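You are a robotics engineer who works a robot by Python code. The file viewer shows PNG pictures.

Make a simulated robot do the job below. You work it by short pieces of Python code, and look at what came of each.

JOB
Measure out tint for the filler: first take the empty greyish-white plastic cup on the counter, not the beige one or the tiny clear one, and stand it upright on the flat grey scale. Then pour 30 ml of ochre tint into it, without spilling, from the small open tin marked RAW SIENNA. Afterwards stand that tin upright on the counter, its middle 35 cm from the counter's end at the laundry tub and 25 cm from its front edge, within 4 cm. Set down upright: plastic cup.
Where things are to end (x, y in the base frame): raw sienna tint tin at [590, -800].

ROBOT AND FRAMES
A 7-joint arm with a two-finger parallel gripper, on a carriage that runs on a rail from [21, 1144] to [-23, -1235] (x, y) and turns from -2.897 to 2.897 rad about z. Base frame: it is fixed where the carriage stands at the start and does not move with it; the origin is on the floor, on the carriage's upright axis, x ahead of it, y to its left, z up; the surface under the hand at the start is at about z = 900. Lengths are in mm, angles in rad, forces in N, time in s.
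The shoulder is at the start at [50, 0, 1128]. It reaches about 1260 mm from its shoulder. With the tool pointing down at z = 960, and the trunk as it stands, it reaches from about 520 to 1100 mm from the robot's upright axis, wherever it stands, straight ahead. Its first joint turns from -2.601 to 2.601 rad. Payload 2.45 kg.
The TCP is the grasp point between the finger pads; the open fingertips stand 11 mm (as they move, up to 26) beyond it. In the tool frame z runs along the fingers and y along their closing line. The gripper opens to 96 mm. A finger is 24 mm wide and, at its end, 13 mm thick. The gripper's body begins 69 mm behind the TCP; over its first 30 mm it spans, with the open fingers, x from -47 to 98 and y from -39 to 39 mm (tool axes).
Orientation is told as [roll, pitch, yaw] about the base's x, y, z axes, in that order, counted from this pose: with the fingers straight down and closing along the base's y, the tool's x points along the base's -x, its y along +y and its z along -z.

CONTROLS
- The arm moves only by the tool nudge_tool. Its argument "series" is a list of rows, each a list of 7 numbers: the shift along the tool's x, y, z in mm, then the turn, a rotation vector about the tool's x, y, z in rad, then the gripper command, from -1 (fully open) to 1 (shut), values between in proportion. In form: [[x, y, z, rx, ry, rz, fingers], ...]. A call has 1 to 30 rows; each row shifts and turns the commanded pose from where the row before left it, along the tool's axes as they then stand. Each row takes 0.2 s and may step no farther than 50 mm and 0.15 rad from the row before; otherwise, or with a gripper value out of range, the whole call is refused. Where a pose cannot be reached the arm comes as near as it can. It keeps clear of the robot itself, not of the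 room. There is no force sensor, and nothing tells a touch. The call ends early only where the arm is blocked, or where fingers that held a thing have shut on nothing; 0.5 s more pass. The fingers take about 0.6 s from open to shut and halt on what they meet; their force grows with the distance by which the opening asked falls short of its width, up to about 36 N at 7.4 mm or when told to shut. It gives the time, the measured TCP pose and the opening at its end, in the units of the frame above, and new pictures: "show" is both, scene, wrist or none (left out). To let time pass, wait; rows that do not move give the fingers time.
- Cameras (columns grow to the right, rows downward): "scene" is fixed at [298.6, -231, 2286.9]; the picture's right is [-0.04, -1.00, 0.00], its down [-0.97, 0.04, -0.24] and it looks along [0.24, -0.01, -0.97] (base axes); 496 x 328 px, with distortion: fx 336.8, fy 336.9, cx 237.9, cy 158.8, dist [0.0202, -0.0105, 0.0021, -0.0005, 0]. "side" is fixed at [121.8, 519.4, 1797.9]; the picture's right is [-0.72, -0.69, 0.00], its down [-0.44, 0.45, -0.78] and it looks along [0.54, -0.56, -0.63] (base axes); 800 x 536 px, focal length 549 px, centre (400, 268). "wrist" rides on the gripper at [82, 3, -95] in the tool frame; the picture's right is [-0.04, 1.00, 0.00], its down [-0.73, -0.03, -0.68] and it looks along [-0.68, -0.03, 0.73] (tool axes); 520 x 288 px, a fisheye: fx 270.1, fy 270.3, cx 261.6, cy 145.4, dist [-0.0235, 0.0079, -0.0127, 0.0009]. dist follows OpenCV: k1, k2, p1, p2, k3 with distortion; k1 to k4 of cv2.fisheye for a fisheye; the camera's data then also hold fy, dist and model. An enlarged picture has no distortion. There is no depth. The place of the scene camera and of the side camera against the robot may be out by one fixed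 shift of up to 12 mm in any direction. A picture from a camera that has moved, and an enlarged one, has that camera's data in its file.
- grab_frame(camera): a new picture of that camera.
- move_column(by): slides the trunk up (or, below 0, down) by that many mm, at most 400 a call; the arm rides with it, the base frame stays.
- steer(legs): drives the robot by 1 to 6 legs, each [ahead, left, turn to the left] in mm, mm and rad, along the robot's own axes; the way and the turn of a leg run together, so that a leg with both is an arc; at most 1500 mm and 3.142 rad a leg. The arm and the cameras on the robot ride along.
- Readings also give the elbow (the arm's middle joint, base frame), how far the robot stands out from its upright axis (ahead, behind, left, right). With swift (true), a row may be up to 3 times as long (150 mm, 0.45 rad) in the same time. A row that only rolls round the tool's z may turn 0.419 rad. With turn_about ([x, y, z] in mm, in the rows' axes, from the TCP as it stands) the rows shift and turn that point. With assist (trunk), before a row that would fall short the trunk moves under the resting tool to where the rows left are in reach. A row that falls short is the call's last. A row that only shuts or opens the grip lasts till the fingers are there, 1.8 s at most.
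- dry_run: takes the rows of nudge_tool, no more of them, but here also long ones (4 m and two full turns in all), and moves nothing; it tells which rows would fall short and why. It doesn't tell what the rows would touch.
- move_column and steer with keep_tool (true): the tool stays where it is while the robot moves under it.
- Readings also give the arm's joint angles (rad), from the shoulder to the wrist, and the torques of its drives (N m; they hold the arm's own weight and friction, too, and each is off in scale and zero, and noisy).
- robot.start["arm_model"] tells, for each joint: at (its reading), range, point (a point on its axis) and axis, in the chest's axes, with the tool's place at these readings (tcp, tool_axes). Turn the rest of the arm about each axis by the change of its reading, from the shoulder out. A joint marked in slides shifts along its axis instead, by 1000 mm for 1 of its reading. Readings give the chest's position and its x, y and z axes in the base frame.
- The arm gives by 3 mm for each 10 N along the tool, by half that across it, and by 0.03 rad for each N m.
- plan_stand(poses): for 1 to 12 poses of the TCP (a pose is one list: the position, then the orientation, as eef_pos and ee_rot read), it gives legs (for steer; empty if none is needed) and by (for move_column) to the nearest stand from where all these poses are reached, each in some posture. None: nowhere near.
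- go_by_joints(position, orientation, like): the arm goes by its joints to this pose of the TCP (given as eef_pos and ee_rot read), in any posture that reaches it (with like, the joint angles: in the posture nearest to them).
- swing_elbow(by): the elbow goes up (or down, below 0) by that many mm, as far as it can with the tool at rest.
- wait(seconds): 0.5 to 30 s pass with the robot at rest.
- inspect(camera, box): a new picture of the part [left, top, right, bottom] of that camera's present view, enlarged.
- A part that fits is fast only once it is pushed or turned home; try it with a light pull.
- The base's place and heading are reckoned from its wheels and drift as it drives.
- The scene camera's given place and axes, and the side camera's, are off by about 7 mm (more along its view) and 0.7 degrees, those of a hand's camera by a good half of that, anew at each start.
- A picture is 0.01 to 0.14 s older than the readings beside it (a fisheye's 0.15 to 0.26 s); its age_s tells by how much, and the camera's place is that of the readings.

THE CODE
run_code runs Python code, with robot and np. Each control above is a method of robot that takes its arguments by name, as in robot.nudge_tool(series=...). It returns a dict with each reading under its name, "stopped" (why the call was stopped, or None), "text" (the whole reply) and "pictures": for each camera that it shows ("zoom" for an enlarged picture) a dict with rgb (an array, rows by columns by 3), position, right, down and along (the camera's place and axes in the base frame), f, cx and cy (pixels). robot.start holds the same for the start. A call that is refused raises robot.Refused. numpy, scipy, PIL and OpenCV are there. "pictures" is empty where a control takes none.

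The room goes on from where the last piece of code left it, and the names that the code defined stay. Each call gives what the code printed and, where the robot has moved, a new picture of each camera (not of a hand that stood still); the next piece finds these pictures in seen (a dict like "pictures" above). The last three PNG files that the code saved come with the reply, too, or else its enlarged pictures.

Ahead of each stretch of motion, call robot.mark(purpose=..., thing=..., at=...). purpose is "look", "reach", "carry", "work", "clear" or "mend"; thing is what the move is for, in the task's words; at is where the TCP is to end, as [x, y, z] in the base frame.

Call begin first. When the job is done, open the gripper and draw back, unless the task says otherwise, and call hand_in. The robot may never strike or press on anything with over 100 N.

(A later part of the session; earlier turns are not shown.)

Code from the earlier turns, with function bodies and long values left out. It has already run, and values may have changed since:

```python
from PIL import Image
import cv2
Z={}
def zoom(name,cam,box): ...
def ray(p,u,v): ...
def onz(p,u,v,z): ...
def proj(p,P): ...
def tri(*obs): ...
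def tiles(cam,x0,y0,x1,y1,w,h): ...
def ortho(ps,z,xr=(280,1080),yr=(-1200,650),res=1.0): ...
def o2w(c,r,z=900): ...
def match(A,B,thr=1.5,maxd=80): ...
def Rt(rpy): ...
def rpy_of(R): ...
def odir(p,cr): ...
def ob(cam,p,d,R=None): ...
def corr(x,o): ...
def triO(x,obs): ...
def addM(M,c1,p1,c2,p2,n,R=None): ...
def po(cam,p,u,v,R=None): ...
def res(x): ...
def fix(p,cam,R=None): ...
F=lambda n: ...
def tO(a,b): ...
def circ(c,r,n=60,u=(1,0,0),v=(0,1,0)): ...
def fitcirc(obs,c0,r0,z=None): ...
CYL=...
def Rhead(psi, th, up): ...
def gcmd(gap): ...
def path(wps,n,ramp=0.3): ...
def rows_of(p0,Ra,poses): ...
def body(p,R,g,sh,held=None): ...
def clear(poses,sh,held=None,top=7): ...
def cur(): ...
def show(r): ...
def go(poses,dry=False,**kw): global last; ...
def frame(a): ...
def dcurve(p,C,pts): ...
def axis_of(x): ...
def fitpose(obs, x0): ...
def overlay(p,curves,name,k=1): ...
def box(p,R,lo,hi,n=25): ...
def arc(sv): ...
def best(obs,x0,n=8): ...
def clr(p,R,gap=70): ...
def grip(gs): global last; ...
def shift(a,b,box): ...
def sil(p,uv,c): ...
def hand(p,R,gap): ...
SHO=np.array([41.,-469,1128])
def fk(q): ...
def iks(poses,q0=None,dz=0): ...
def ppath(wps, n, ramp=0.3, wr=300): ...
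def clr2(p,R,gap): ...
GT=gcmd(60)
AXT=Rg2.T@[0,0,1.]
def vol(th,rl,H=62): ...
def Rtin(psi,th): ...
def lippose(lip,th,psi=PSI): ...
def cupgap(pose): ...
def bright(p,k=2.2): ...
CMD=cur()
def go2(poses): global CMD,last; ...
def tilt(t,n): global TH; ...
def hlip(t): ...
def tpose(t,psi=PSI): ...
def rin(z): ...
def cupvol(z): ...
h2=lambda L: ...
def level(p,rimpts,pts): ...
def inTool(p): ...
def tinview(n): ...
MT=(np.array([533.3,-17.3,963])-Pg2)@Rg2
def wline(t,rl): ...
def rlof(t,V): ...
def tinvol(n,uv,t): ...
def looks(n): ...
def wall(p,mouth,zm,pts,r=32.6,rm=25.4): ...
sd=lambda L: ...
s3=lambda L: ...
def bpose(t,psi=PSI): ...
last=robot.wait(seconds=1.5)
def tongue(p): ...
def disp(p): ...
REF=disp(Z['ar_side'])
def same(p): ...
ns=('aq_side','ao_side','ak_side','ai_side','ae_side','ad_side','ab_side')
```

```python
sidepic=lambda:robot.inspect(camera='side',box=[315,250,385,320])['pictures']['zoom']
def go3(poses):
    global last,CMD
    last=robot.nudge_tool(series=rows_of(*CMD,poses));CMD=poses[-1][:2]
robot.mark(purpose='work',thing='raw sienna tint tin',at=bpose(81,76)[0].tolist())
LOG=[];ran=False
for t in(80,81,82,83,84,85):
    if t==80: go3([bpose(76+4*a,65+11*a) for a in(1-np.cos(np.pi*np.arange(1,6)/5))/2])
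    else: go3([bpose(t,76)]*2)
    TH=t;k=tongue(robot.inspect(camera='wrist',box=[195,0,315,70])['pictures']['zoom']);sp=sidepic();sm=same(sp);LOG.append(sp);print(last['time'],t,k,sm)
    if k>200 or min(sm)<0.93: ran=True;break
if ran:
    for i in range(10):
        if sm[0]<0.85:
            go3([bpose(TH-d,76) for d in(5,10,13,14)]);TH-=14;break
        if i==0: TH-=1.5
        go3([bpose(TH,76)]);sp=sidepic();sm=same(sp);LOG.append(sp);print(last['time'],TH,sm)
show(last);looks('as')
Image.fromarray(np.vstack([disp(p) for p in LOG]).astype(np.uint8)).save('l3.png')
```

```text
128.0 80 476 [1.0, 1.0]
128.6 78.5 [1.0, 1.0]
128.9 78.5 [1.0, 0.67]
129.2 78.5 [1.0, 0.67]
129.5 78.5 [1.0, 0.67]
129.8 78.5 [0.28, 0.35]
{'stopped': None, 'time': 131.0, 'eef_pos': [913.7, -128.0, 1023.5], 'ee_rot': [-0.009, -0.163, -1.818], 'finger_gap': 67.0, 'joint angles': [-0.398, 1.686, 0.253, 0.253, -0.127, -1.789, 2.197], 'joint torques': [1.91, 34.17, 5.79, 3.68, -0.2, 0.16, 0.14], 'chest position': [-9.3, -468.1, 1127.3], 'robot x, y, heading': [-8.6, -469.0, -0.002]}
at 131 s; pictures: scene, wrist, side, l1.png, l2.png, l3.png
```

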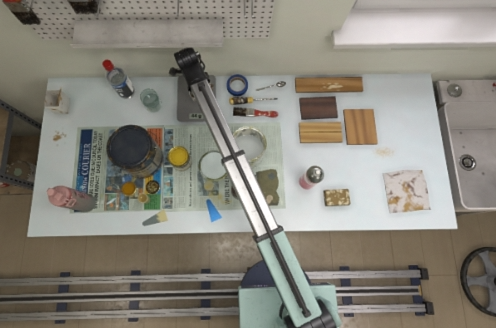

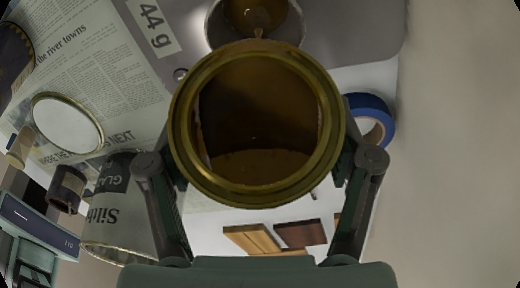

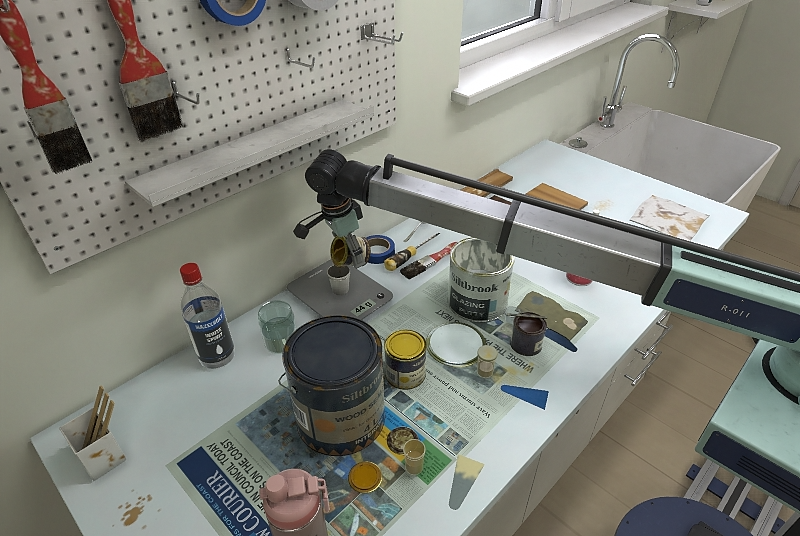

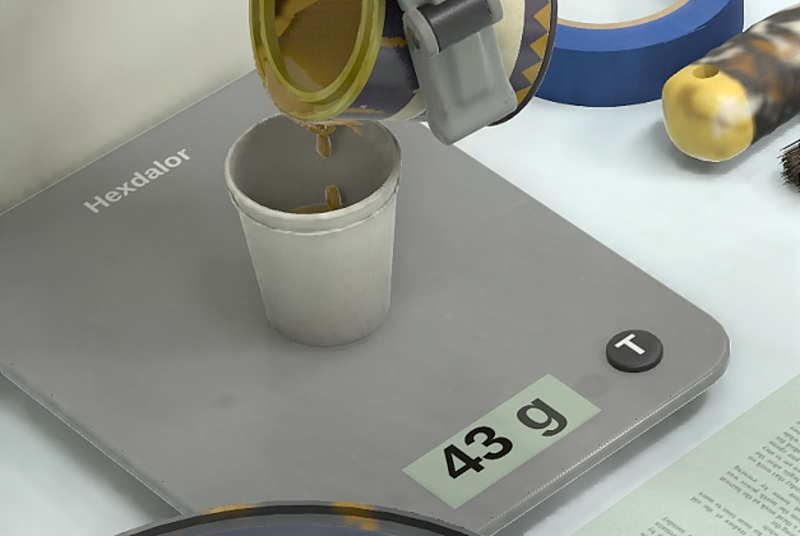

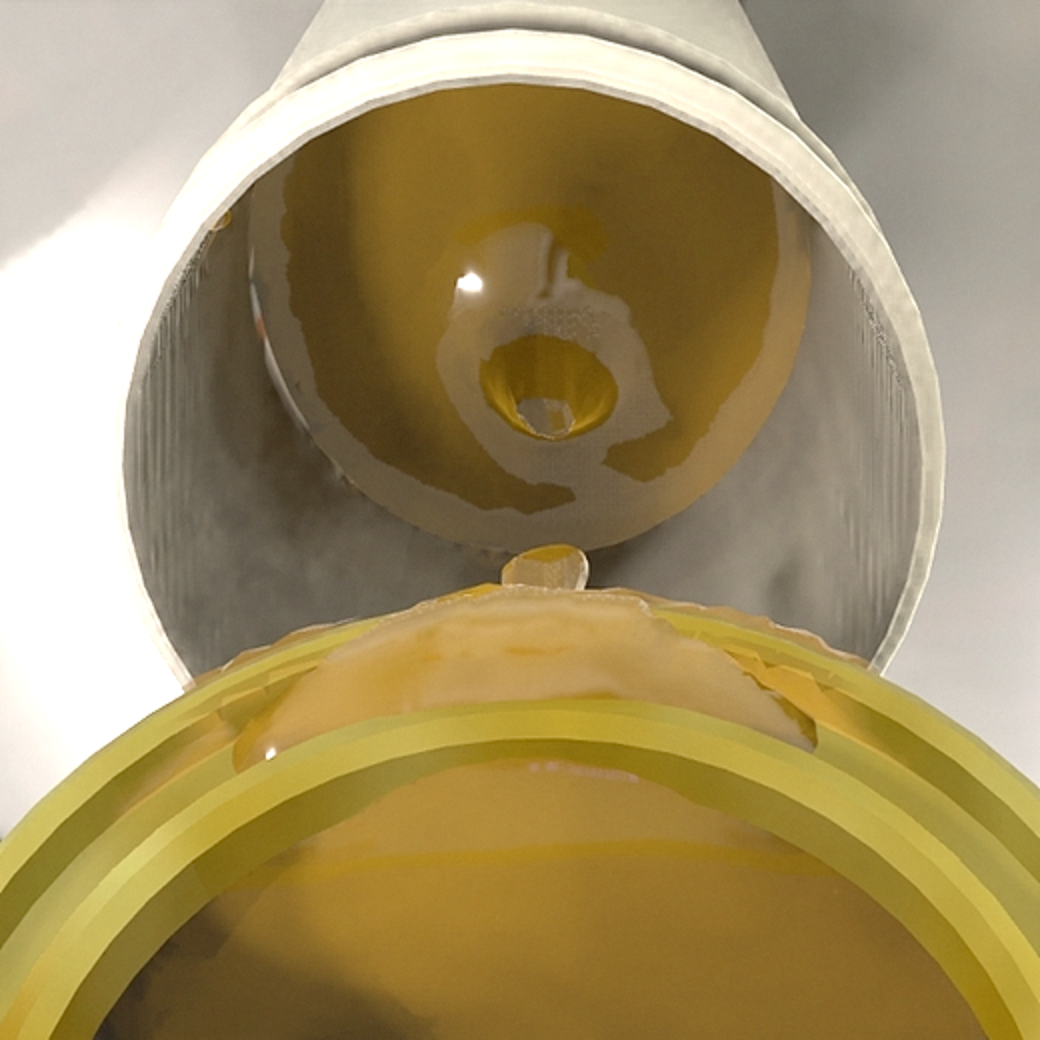

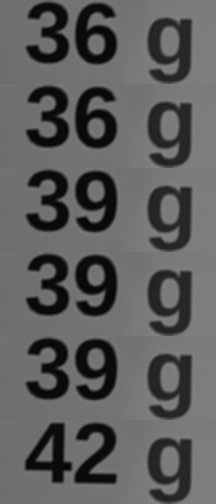

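```python
looks('at')
```

```text
at 132 s; pictures: l1.png, l2.png, l3.png
```

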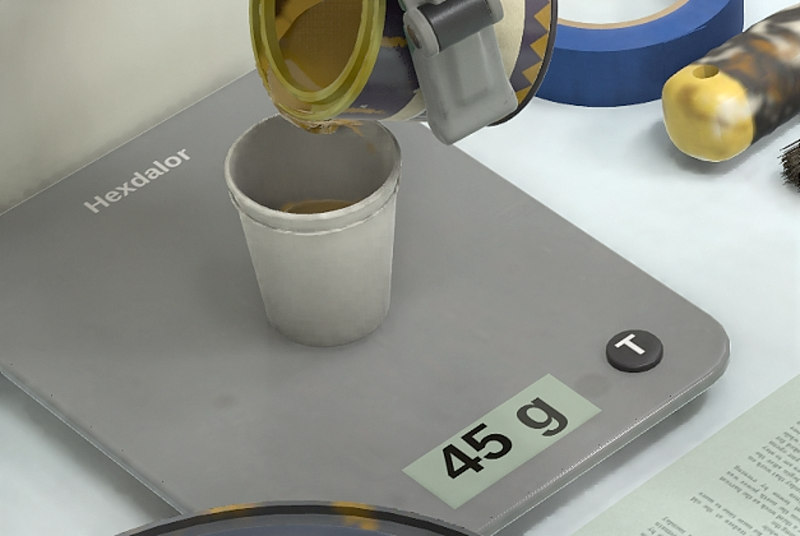

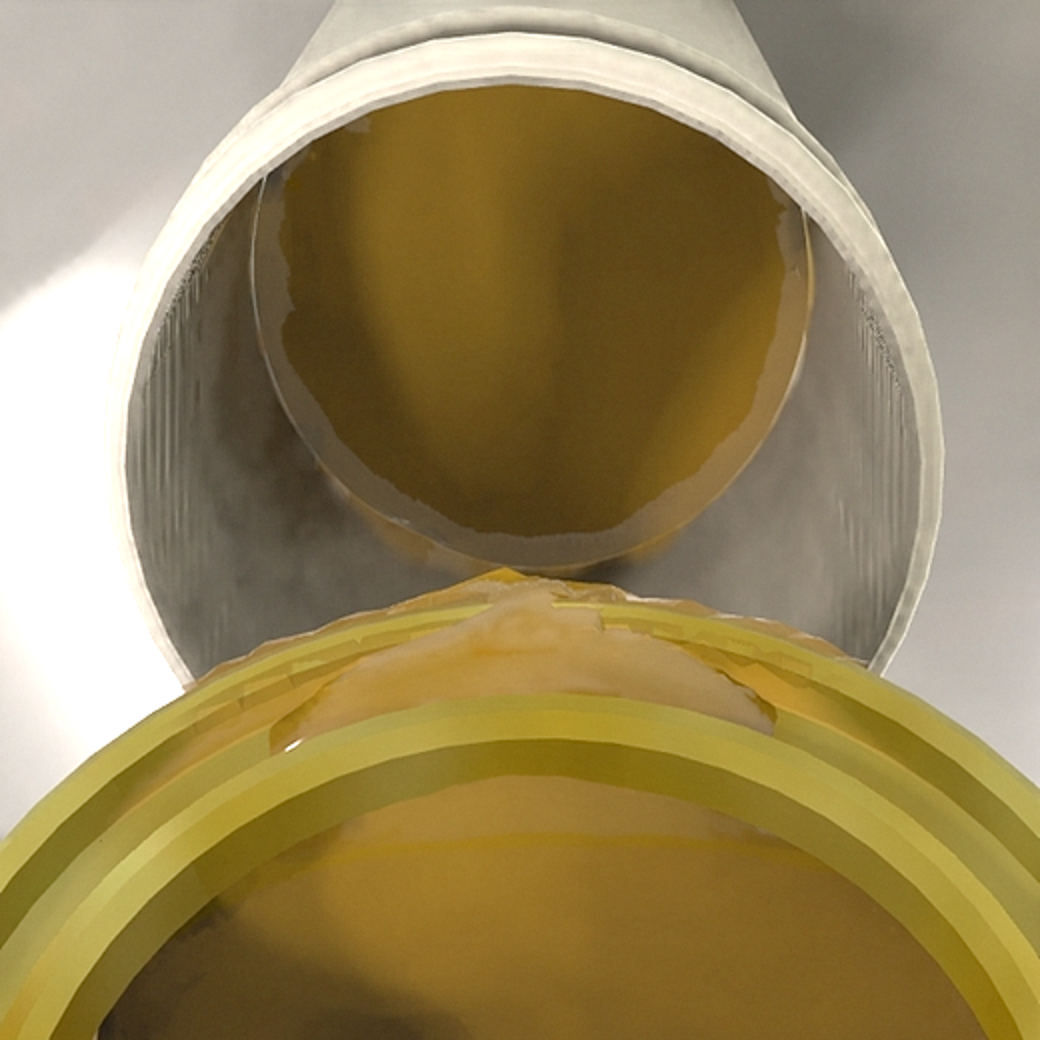

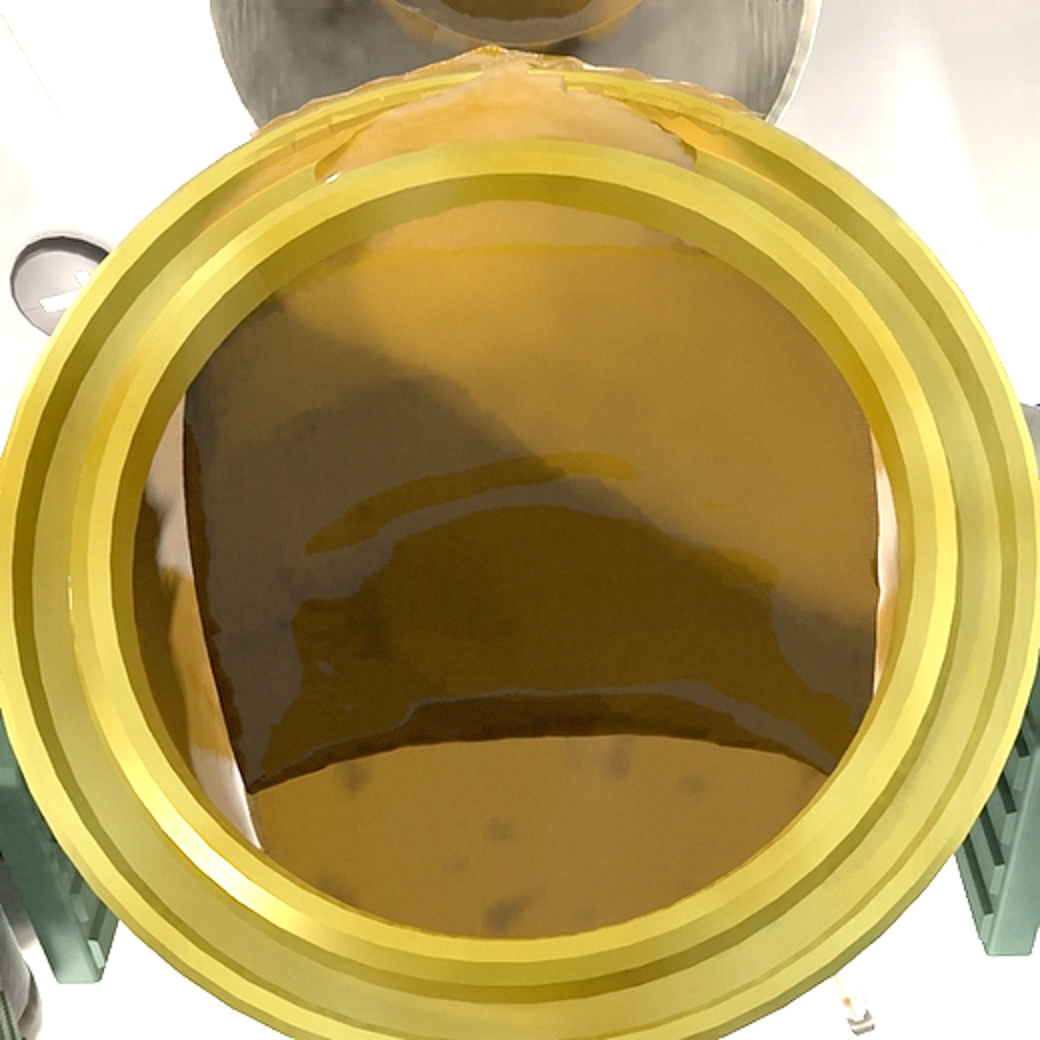

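```python
level(F('atc_wrist'),h2([(125,470),(160,320),(262,180),(400,104),(520,84),(670,116),(805,207),(893,350),(920,490),(905,595),(155,620)]),h2([(320,462),(390,524),(460,558),(535,569),(610,560),(690,518),(755,450)]))
seq=np.array([63.5,61,57.5,53.5,49,44.5,40,35,30,24.5,19,13.5,8.5,4.5,1.5,0])
PM=[bpose(t,48+28*t/64.5) for t in seq]
robot.mark(purpose='work',thing='raw sienna tint tin',at=PM[-1][0].tolist())
go2(PM);TH=0
last=robot.wait(seconds=3)
zoom('au_side','side',[305,225,395,320]);zoom('au_scene','scene',[172,72,226,124])
```

```text
rim [918.5 -96.1 975.5  25.8] 0.22 levels [941.1 941.1 941.4 941.4 941.6 941.2 940.8] ml 28.7
{'stopped': None, 'time': 135.6, 'eef_pos': [896.7, -122.2, 1028.6], 'ee_rot': [-0.017, 0.96, -2.319], 'finger_gap': 67.0, 'joint angles': [-0.278, 1.602, 0.155, 0.155, 0.635, -0.833, 2.344], 'joint torques': [2.28, 27.51, 3.8, 0.2, 0.82, 1.24, 0.06], 'chest position': [-9.3, -468.0, 1127.3], 'robot x, y, heading': [-8.6, -469.0, -0.002]}
au_side (536, 800, 3) {'position': array([ 121.8,  519.4, 1797.9]), 'right': array([-0.72 , -0.694,  0.   ]), 'down': array([-0.437,  0.453, -0.777]), 'along': array([ 0.539, -0.559, -0.63 ]), 'f': 3097.4, 'cx': 682.1, 'cy': 242.6, 'age_s': 0.089}
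au_scene (324, 496, 3) {'position': array([ 298.6, -231. , 2286.9]), 'right': array([-0.041, -0.999,  0.   ]), 'down': array([-0.971,  0.04 , -0.237]), 'along': array([ 0.237, -0.01 , -0.971]), 'f': 2099.0, 'cx': 490.1, 'cy': 541.1, 'age_s': 0.089}
at 139 s; pictures: scene, wrist, side, 281_zoom.png, 282_zoom.png
```

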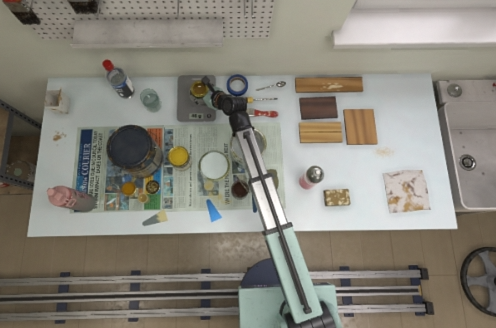

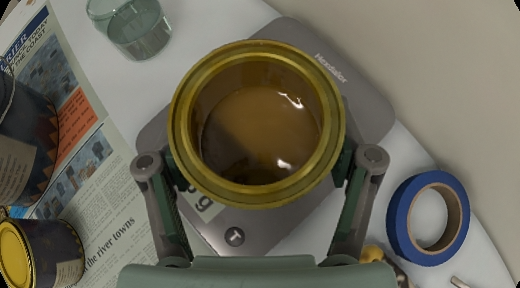

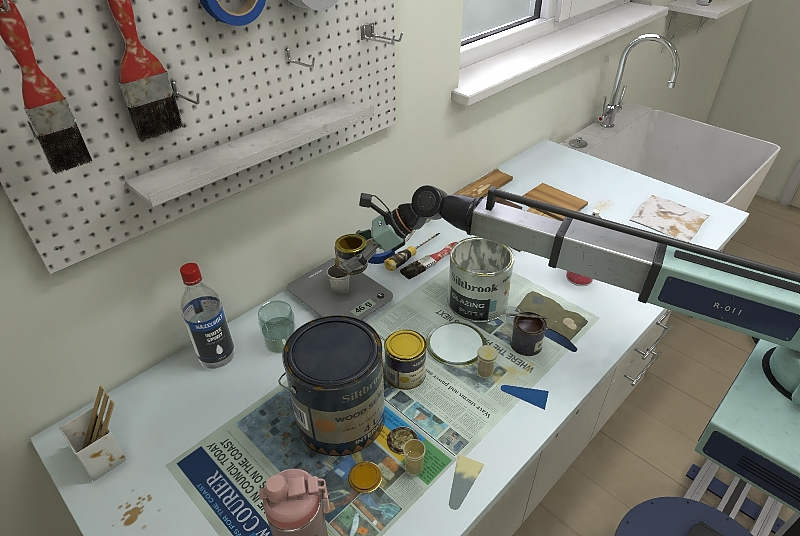

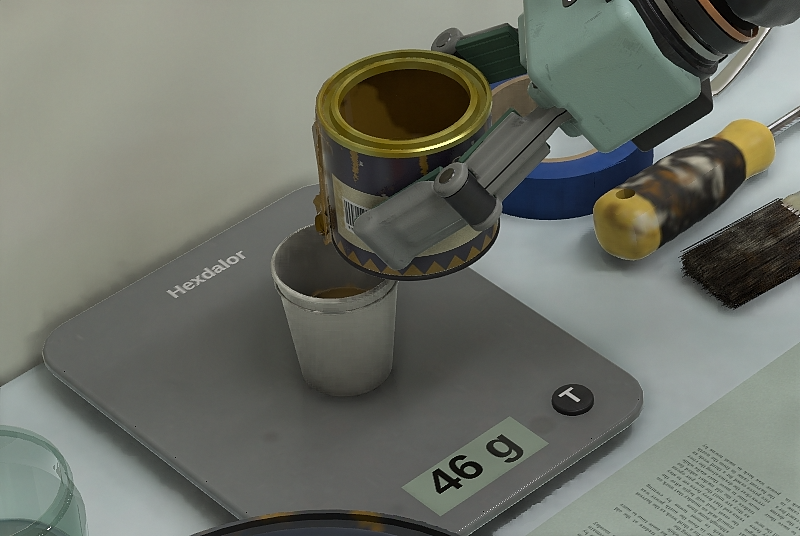

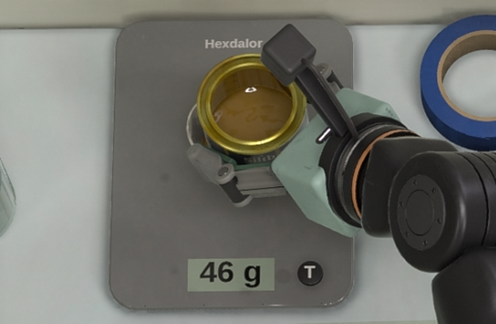

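```python
CYL['cup']=(922,-95,28,976)
p1,R1=cur()
Rf=Rtin(0,0);BOT=MT-63*AXT
Pf=np.array([589,-798,900.])-Rf@BOT;print(Pf)
PM=path([(p1,R1,GT),([885,-215,1075],Rtin(42,0),GT),([850,-430,1115],Rtin(28,0),GT),([740,-670,1115],Rtin(12,0),GT),([615,-785,1055],Rtin(2,0),GT),(Pf+[0,0,40],Rf,GT),(Pf+[0,0,5],Rf,GT)],30,.3)
clear(PM,SHO,held=(-8,42));print(iks(PM).max(0),iks(PM).min(0));print(np.abs(np.array(rows_of(p1,R1,PM))).max(0),np.linalg.norm(np.array(rows_of(p1,R1,PM))[:,:3],axis=1).max())
zoom('av_side','side',[320,230,375,300]);
```

```text
[ 586.567 -798.427  935.7  ]
[('cup', (4, 'held', 0)), ('sponge', (51, 'body', 29)), ('spray', (54, 'arm', 12)), ('putty', (55, 'arm', 0)), ('wall', (91, 'finger', 0)), ('shelf', (108, 'cam', 5)), ('brown', (119, 'arm', 0))] ext 495 769
[ 0.733  1.761  0.154  0.154  0.848 -0.829  2.439] [-0.28   1.443  0.018  0.018  0.574 -1.01   2.018]
[32.928 29.38  29.106  0.037  0.001  0.026  0.25 ] 45.90657859594819
av_side (536, 800, 3) {'position': array([ 121.8,  519.4, 1797.9]), 'right': array([-0.72 , -0.694,  0.   ]), 'down': array([-0.437,  0.453, -0.777]), 'along': array([ 0.539, -0.559, -0.63 ]), 'f': 4203.7, 'cx': 802.0, 'cy': 291.0, 'age_s': 0.089}
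at 139 s; pictures: 284_zoom.png
```

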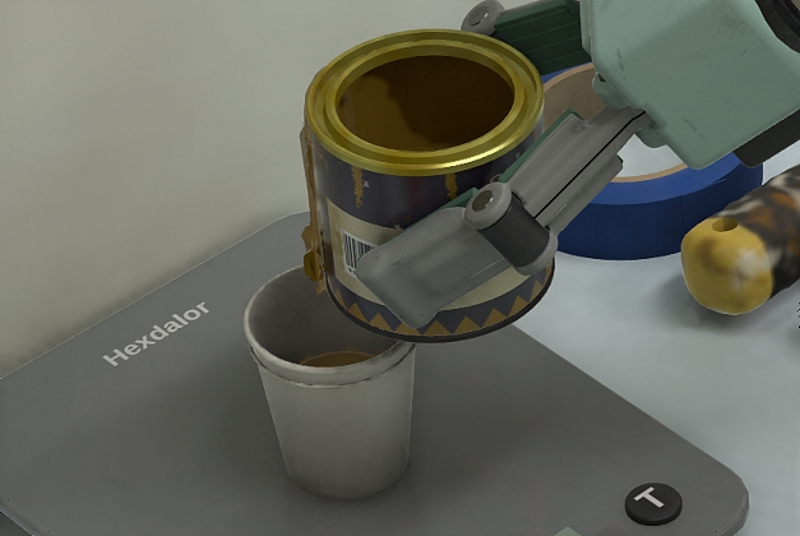

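```python
robot.mark(purpose='carry',thing='raw sienna tint tin',at=Pf.tolist())
go(PM)
zoom('aw_side','side',[585,160,695,250]);zoom('aw_scene','scene',[330,125,420,215]);zoom('aw_wrist','wrist',[120,10,400,260])
print('slip',shift(Z['ak_wrist'],Z['aw_wrist'],(150,345,360,385)))
```

```text
{'stopped': None, 'time': 145.0, 'eef_pos': [588.0, -798.2, 939.3], 'ee_rot': [-0.011, 0.965, 3.134], 'finger_gap': 67.0, 'joint angles': [0.735, 1.443, 0.021, 0.021, 0.848, -0.827, 2.018], 'joint torques': [0.4, 18.32, -3.22, -3.56, 0.9, 0.84, 0.26], 'chest position': [-9.3, -468.0, 1127.3], 'robot x, y, heading': [-8.6, -469.0, -0.002]}
aw_side (536, 800, 3) {'position': array([ 121.8,  519.4, 1797.9]), 'right': array([-0.72 , -0.694,  0.   ]), 'down': array([-0.437,  0.453, -0.777]), 'along': array([ 0.539, -0.559, -0.63 ]), 'f': 3269.5, 'cx': -1029.3, 'cy': 643.2, 'age_s': 0.071}
aw_scene (324, 496, 3) {'position': array([ 298.6, -231. , 2286.9]), 'right': array([-0.041, -0.999,  0.   ]), 'down': array([-0.971,  0.04 , -0.237]), 'along': array([ 0.237, -0.01 , -0.971]), 'f': 1214.9, 'cx': -245.0, 'cy': 122.1, 'age_s': 0.091}
aw_wrist (520, 520, 3) {'position': array([ 556.5, -800.6, 1064. ]), 'right': array([-0.022, -0.999, -0.038]), 'down': array([-0.976,  0.03 , -0.217]), 'along': array([ 0.218,  0.033, -0.975]), 'f': 404.3, 'cx': 263.5, 'cy': 282.7, 'age_s': 0.207}
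slip (array([-3.63, -1.39], dtype=float32), 0.185)
at 145 s; pictures: scene, wrist, side, 286_zoom.png, 287_zoom.png, 288_zoom.png
```

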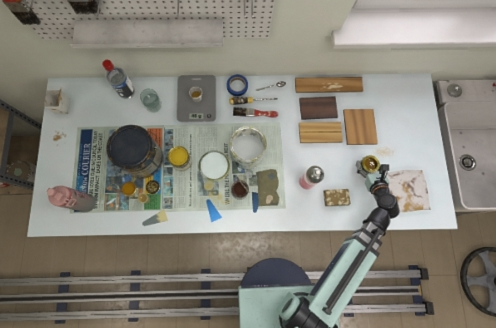

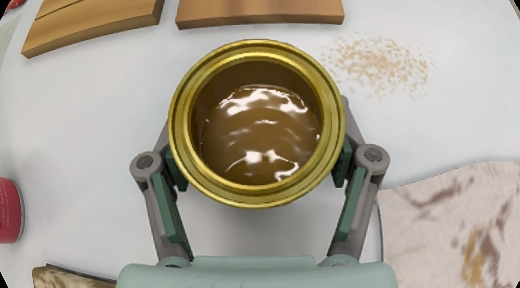

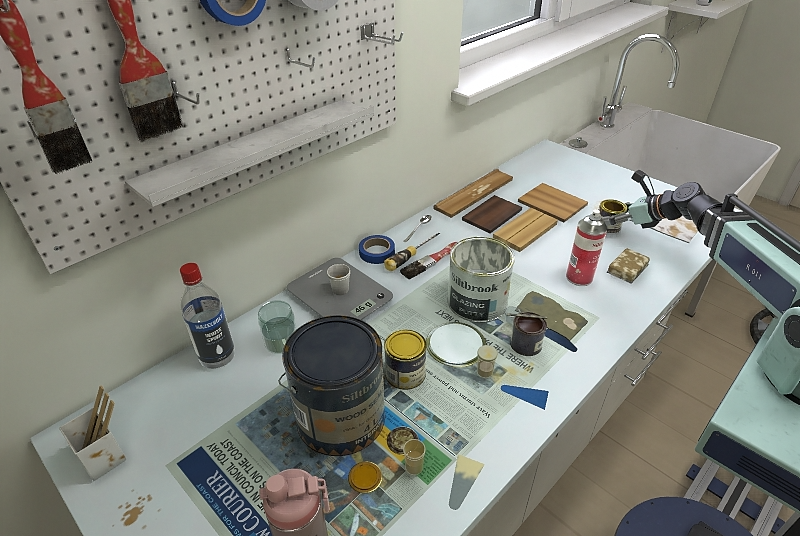

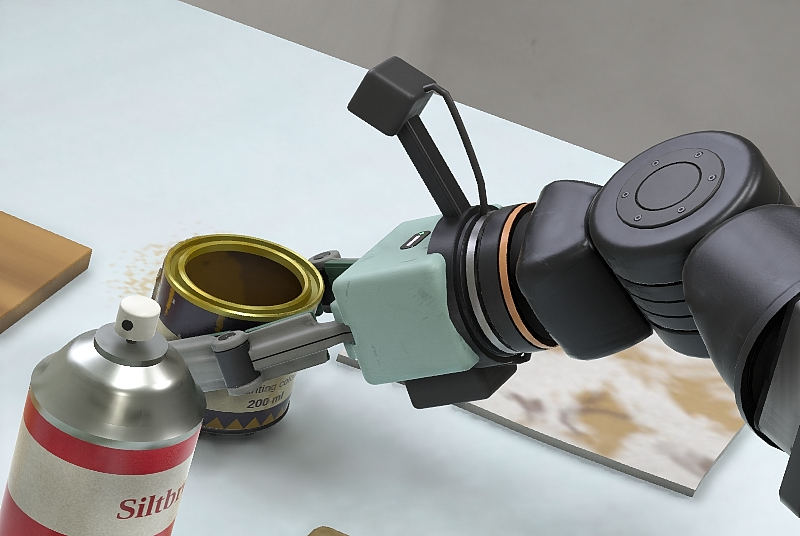

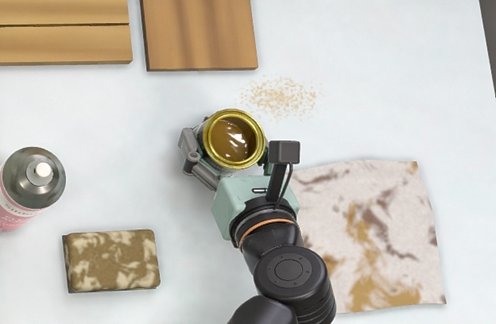

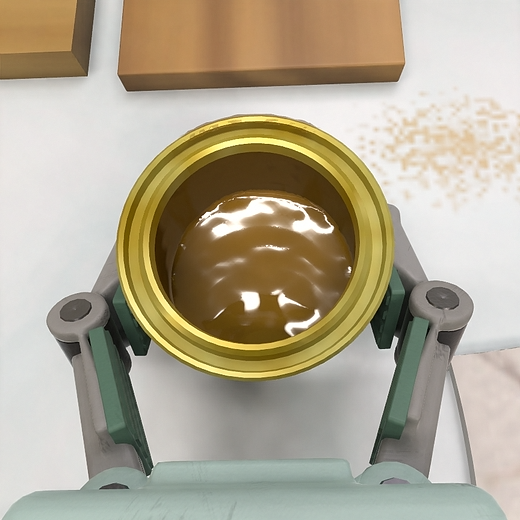

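```python
print(tri((F('aw_side'),244,274),(F('aw_scene'),234,139)))
p1,R1=cur()
go(path([(p1,R1,GT),(p1+[0,0,-5.8],R1,GT)],4,.5))
robot.mark(purpose='clear',thing='raw sienna tint tin',at=[570,-810,1060])
grip([66,72,88])
zoom('ax_side','side',[585,160,695,250]);zoom('ax_wrist','wrist',[120,10,400,260])
```

```text
(array([ 592.4, -796.1,  970.2]), [0.0, 0.0])
{'stopped': None, 'time': 146.7, 'eef_pos': [587.9, -796.4, 935.0], 'ee_rot': [-0.009, 0.965, 3.134], 'finger_gap': 67.0, 'joint angles': [0.733, 1.431, 0.019, 0.019, 0.855, -0.819, 2.007], 'joint torques': [1.09, 19.67, -3.44, -4.5, 1.03, 0.73, 0.29], 'chest position': [-9.4, -468.0, 1127.3], 'robot x, y, heading': [-8.6, -469.0, -0.002]}
{'stopped': None, 'time': 148.1, 'eef_pos': [588.0, -796.4, 935.1], 'ee_rot': [-0.011, 0.965, 3.134], 'finger_gap': 88.2, 'joint angles': [0.733, 1.433, 0.019, 0.019, 0.855, -0.819, 2.007], 'joint torques': [1.62, 18.45, -2.88, -5.06, 0.73, 0.61, 0.17], 'chest position': [-9.4, -468.0, 1127.3], 'robot x, y, heading': [-8.6, -469.0, -0.002]}
ax_side (536, 800, 3) {'position': array([ 121.8,  519.4, 1797.9]), 'right': array([-0.72 , -0.694,  0.   ]), 'down': array([-0.437,  0.453, -0.777]), 'along': array([ 0.539, -0.559, -0.63 ]), 'f': 3269.5, 'cx': -1029.3, 'cy': 643.2, 'age_s': 0.093}
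ax_wrist (520, 520, 3) {'position': array([ 556.6, -801.5, 1058.3]), 'right': array([-0.021, -0.999, -0.037]), 'down': array([-0.976,  0.028, -0.217]), 'along': array([ 0.217,  0.032, -0.976]), 'f': 404.3, 'cx': 263.5, 'cy': 282.7, 'age_s': 0.223}
at 148 s; pictures: scene, wrist, side, 292_zoom.png, 293_zoom.png
```

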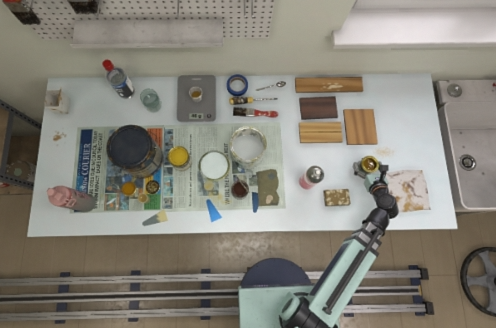

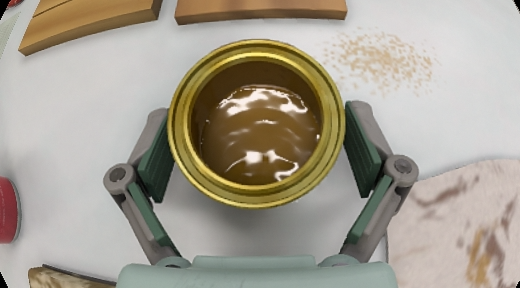

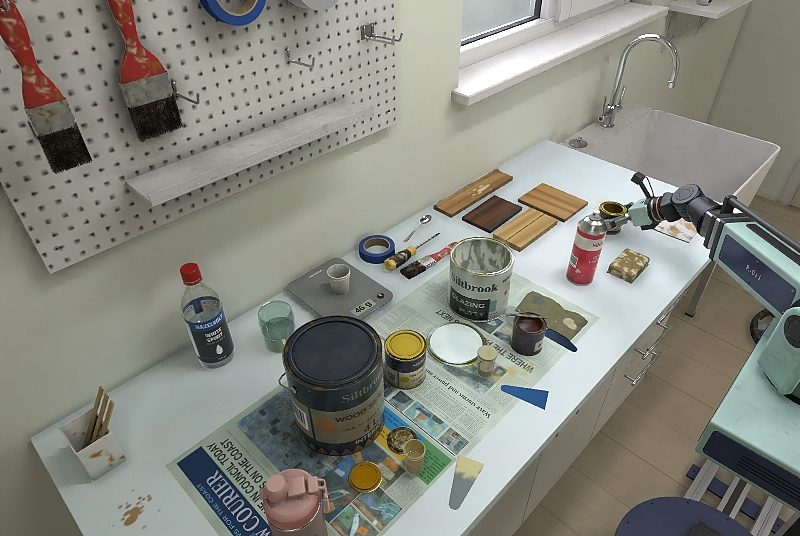

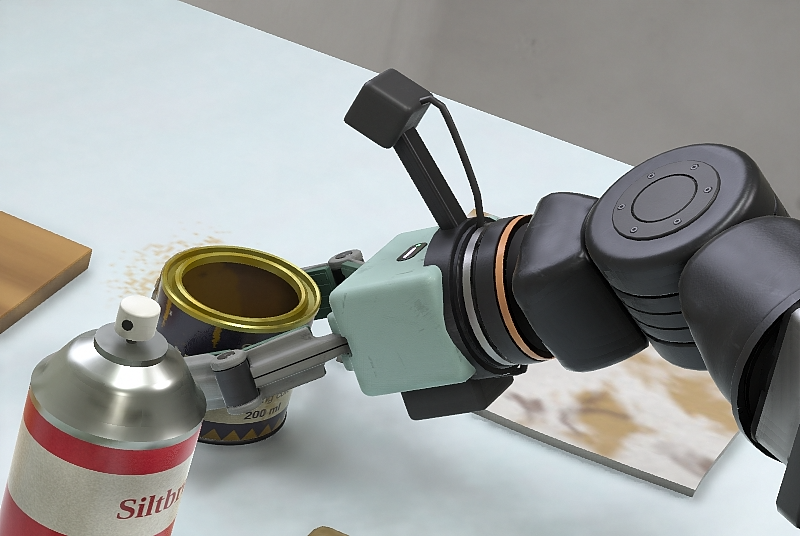

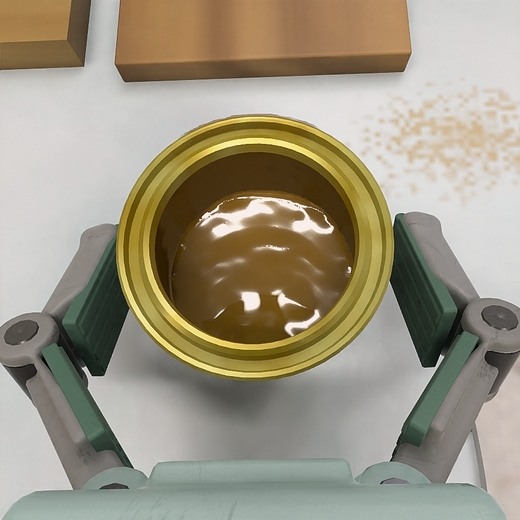

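```python
p1,R1=cur();pe=p1+[-28,0,150]
robot.mark(purpose='clear',thing='raw sienna tint tin',at=pe.tolist())
go(path([(p1,R1,-1),(pe,R1,-1)],10,.4))
O3=ortho(tiles('scene',20,55,470,245,124,82),900);Image.fromarray(O3).save('l1.png')
O4=ortho(tiles('side',20,130,780,536,200,134),900);Image.fromarray(O4).save('l2.png')
a=zoom('ay_scene','scene',[172,72,226,124]);b=zoom('ay_side','side',[285,250,395,322]);c=zoom('ay_wrist','wrist',[180,60,340,220])
rs=lambda I:cv2.resize(I,(int(I.shape[1]*536/I.shape[0]),536),interpolation=cv2.INTER_CUBIC)
Image.fromarray(np.hstack([rs(a['rgb'][:,90:380]),b['rgb'],rs(c['rgb'])])).save('l3.png')
```

```text
{'stopped': None, 'time': 150.5, 'eef_pos': [559.6, -796.2, 1084.8], 'ee_rot': [-0.011, 0.963, 3.132], 'finger_gap': 96.2, 'joint angles': [0.773, 1.738, 0.01, 0.01, 0.717, -1.066, 2.241], 'joint torques': [2.26, 17.54, 8.65, 4.89, 0.98, 0.7, 0.09], 'chest position': [-9.4, -468.0, 1127.3], 'robot x, y, heading': [-8.6, -469.0, -0.002]}
ay_scene (324, 496, 3) {'position': array([ 298.6, -231. , 2286.9]), 'right': array([-0.041, -0.999,  0.   ]), 'down': array([-0.971,  0.04 , -0.237]), 'along': array([ 0.237, -0.01 , -0.971]), 'f': 2099.0, 'cx': 490.1, 'cy': 541.1, 'age_s': 0.079}
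ay_side (536, 800, 3) {'position': array([ 121.8,  519.4, 1797.9]), 'right': array([-0.72 , -0.694,  0.   ]), 'down': array([-0.437,  0.453, -0.777]), 'along': array([ 0.539, -0.559, -0.63 ]), 'f': 3992.6, 'cx': 836.4, 'cy': 137.1, 'age_s': 0.078}
ay_wrist (520, 520, 3) {'position': array([ 528. , -800.8, 1206.6]), 'right': array([-0.023, -0.999, -0.039]), 'down': array([-0.976,  0.031, -0.217]), 'along': array([ 0.217,  0.033, -0.976]), 'f': 818.4, 'cx': 265.5, 'cy': 278.5, 'age_s': 0.208}
at 150 s; pictures: scene, wrist, side, l1.png, l2.png, l3.png
```

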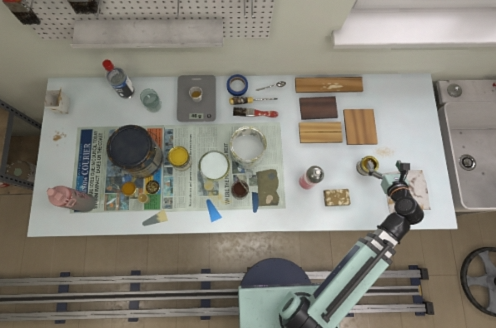

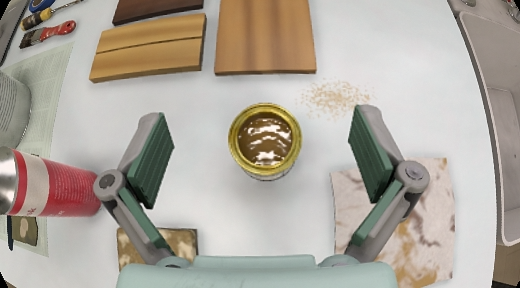

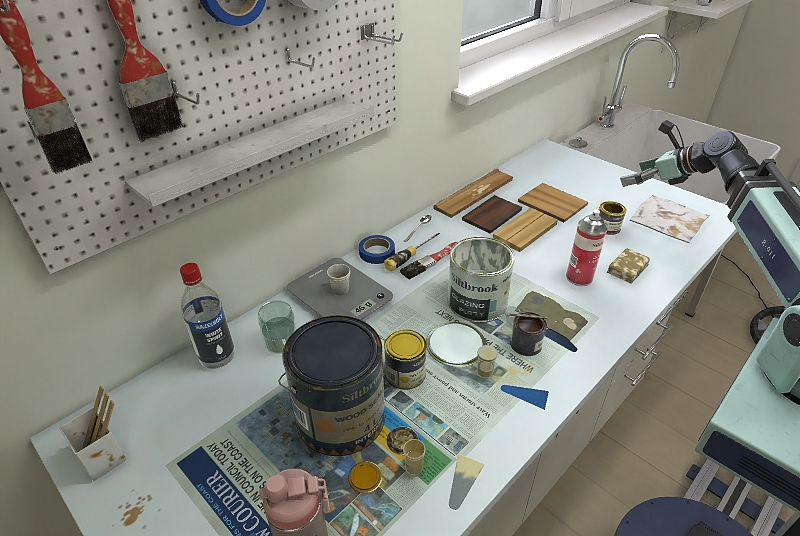

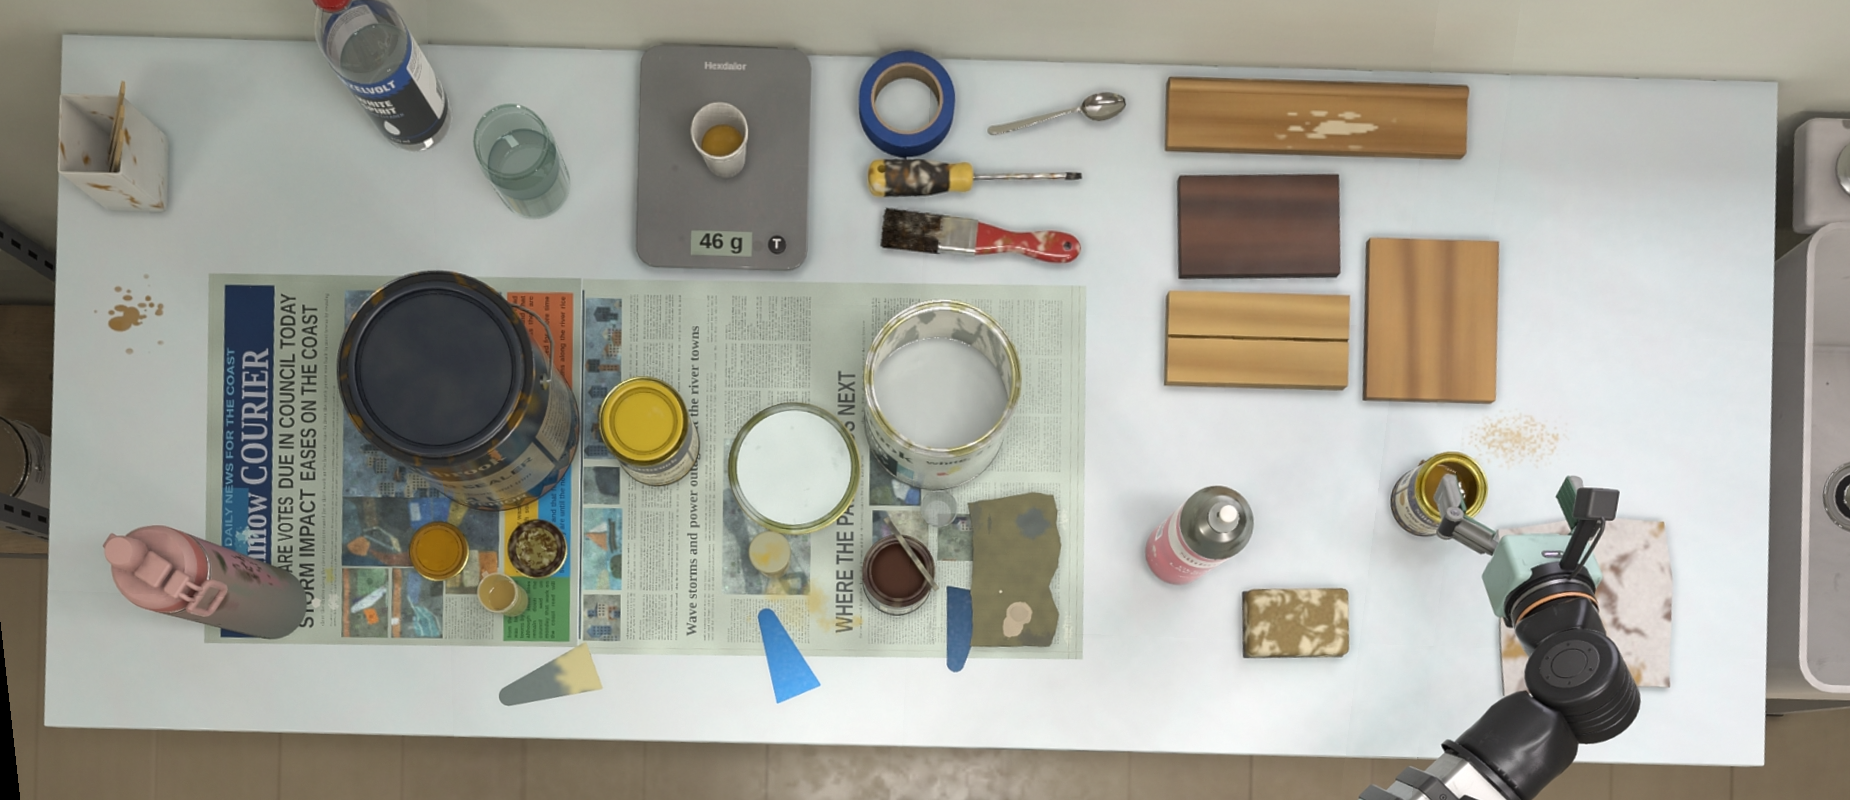

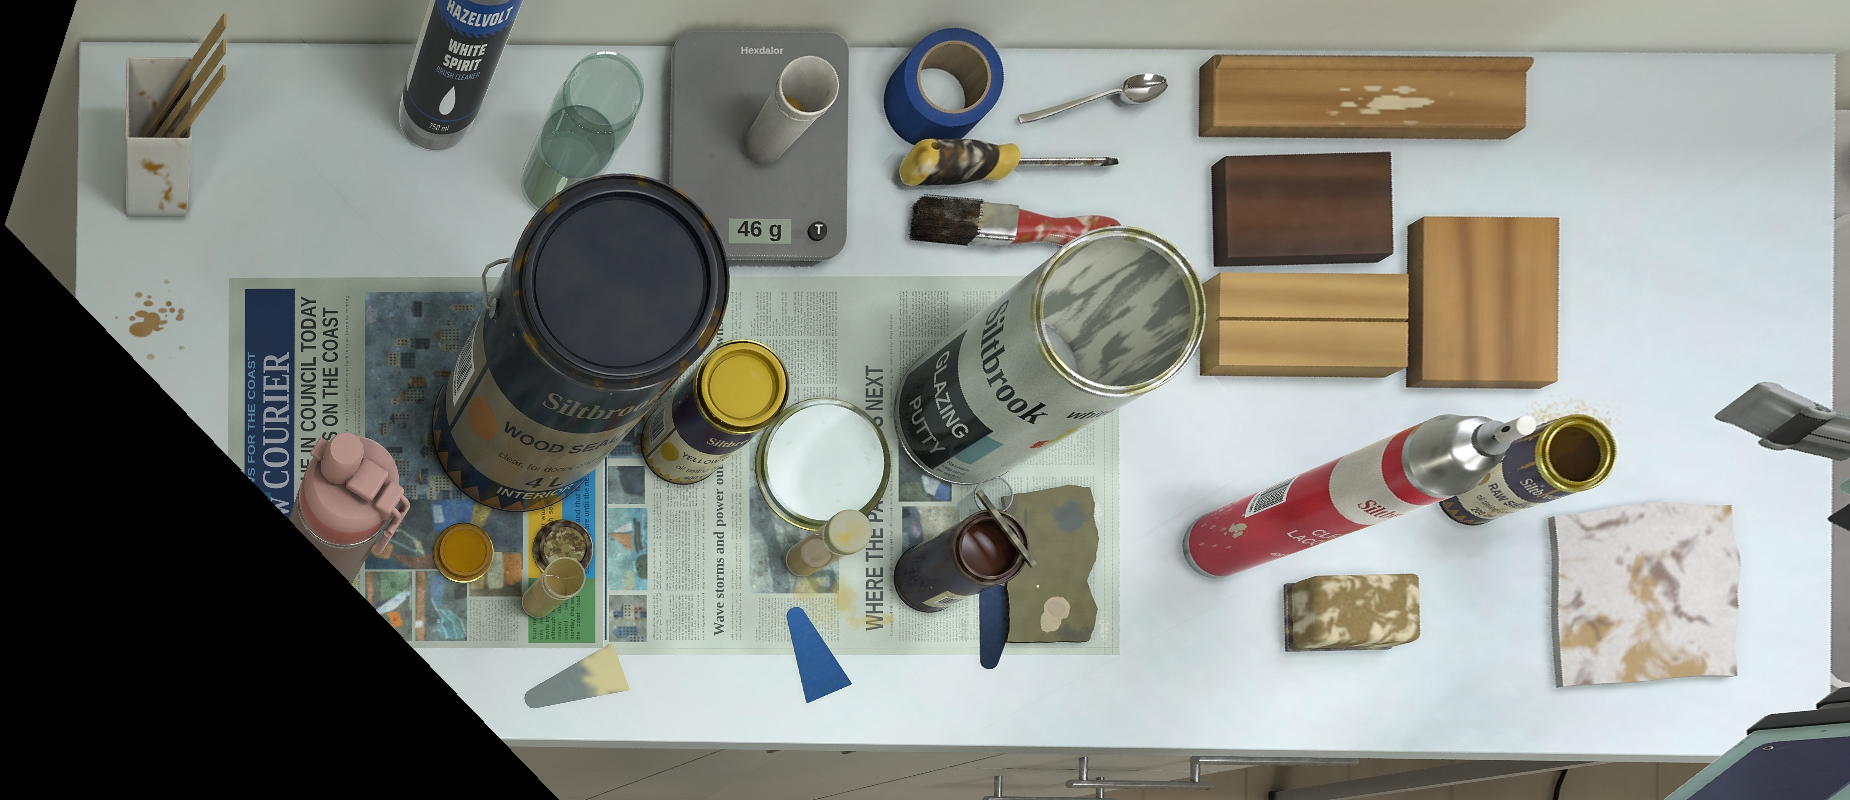

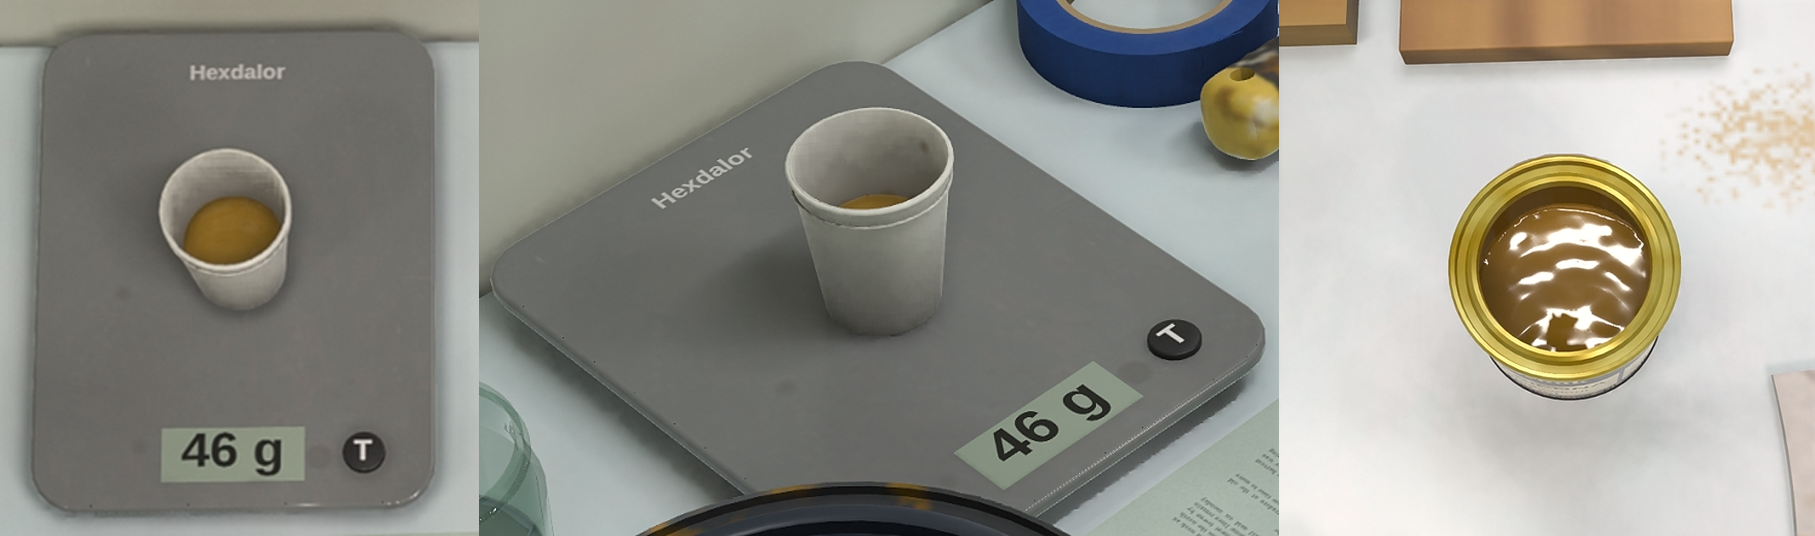

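Request:
hand_in()

```text
Handed in.
```

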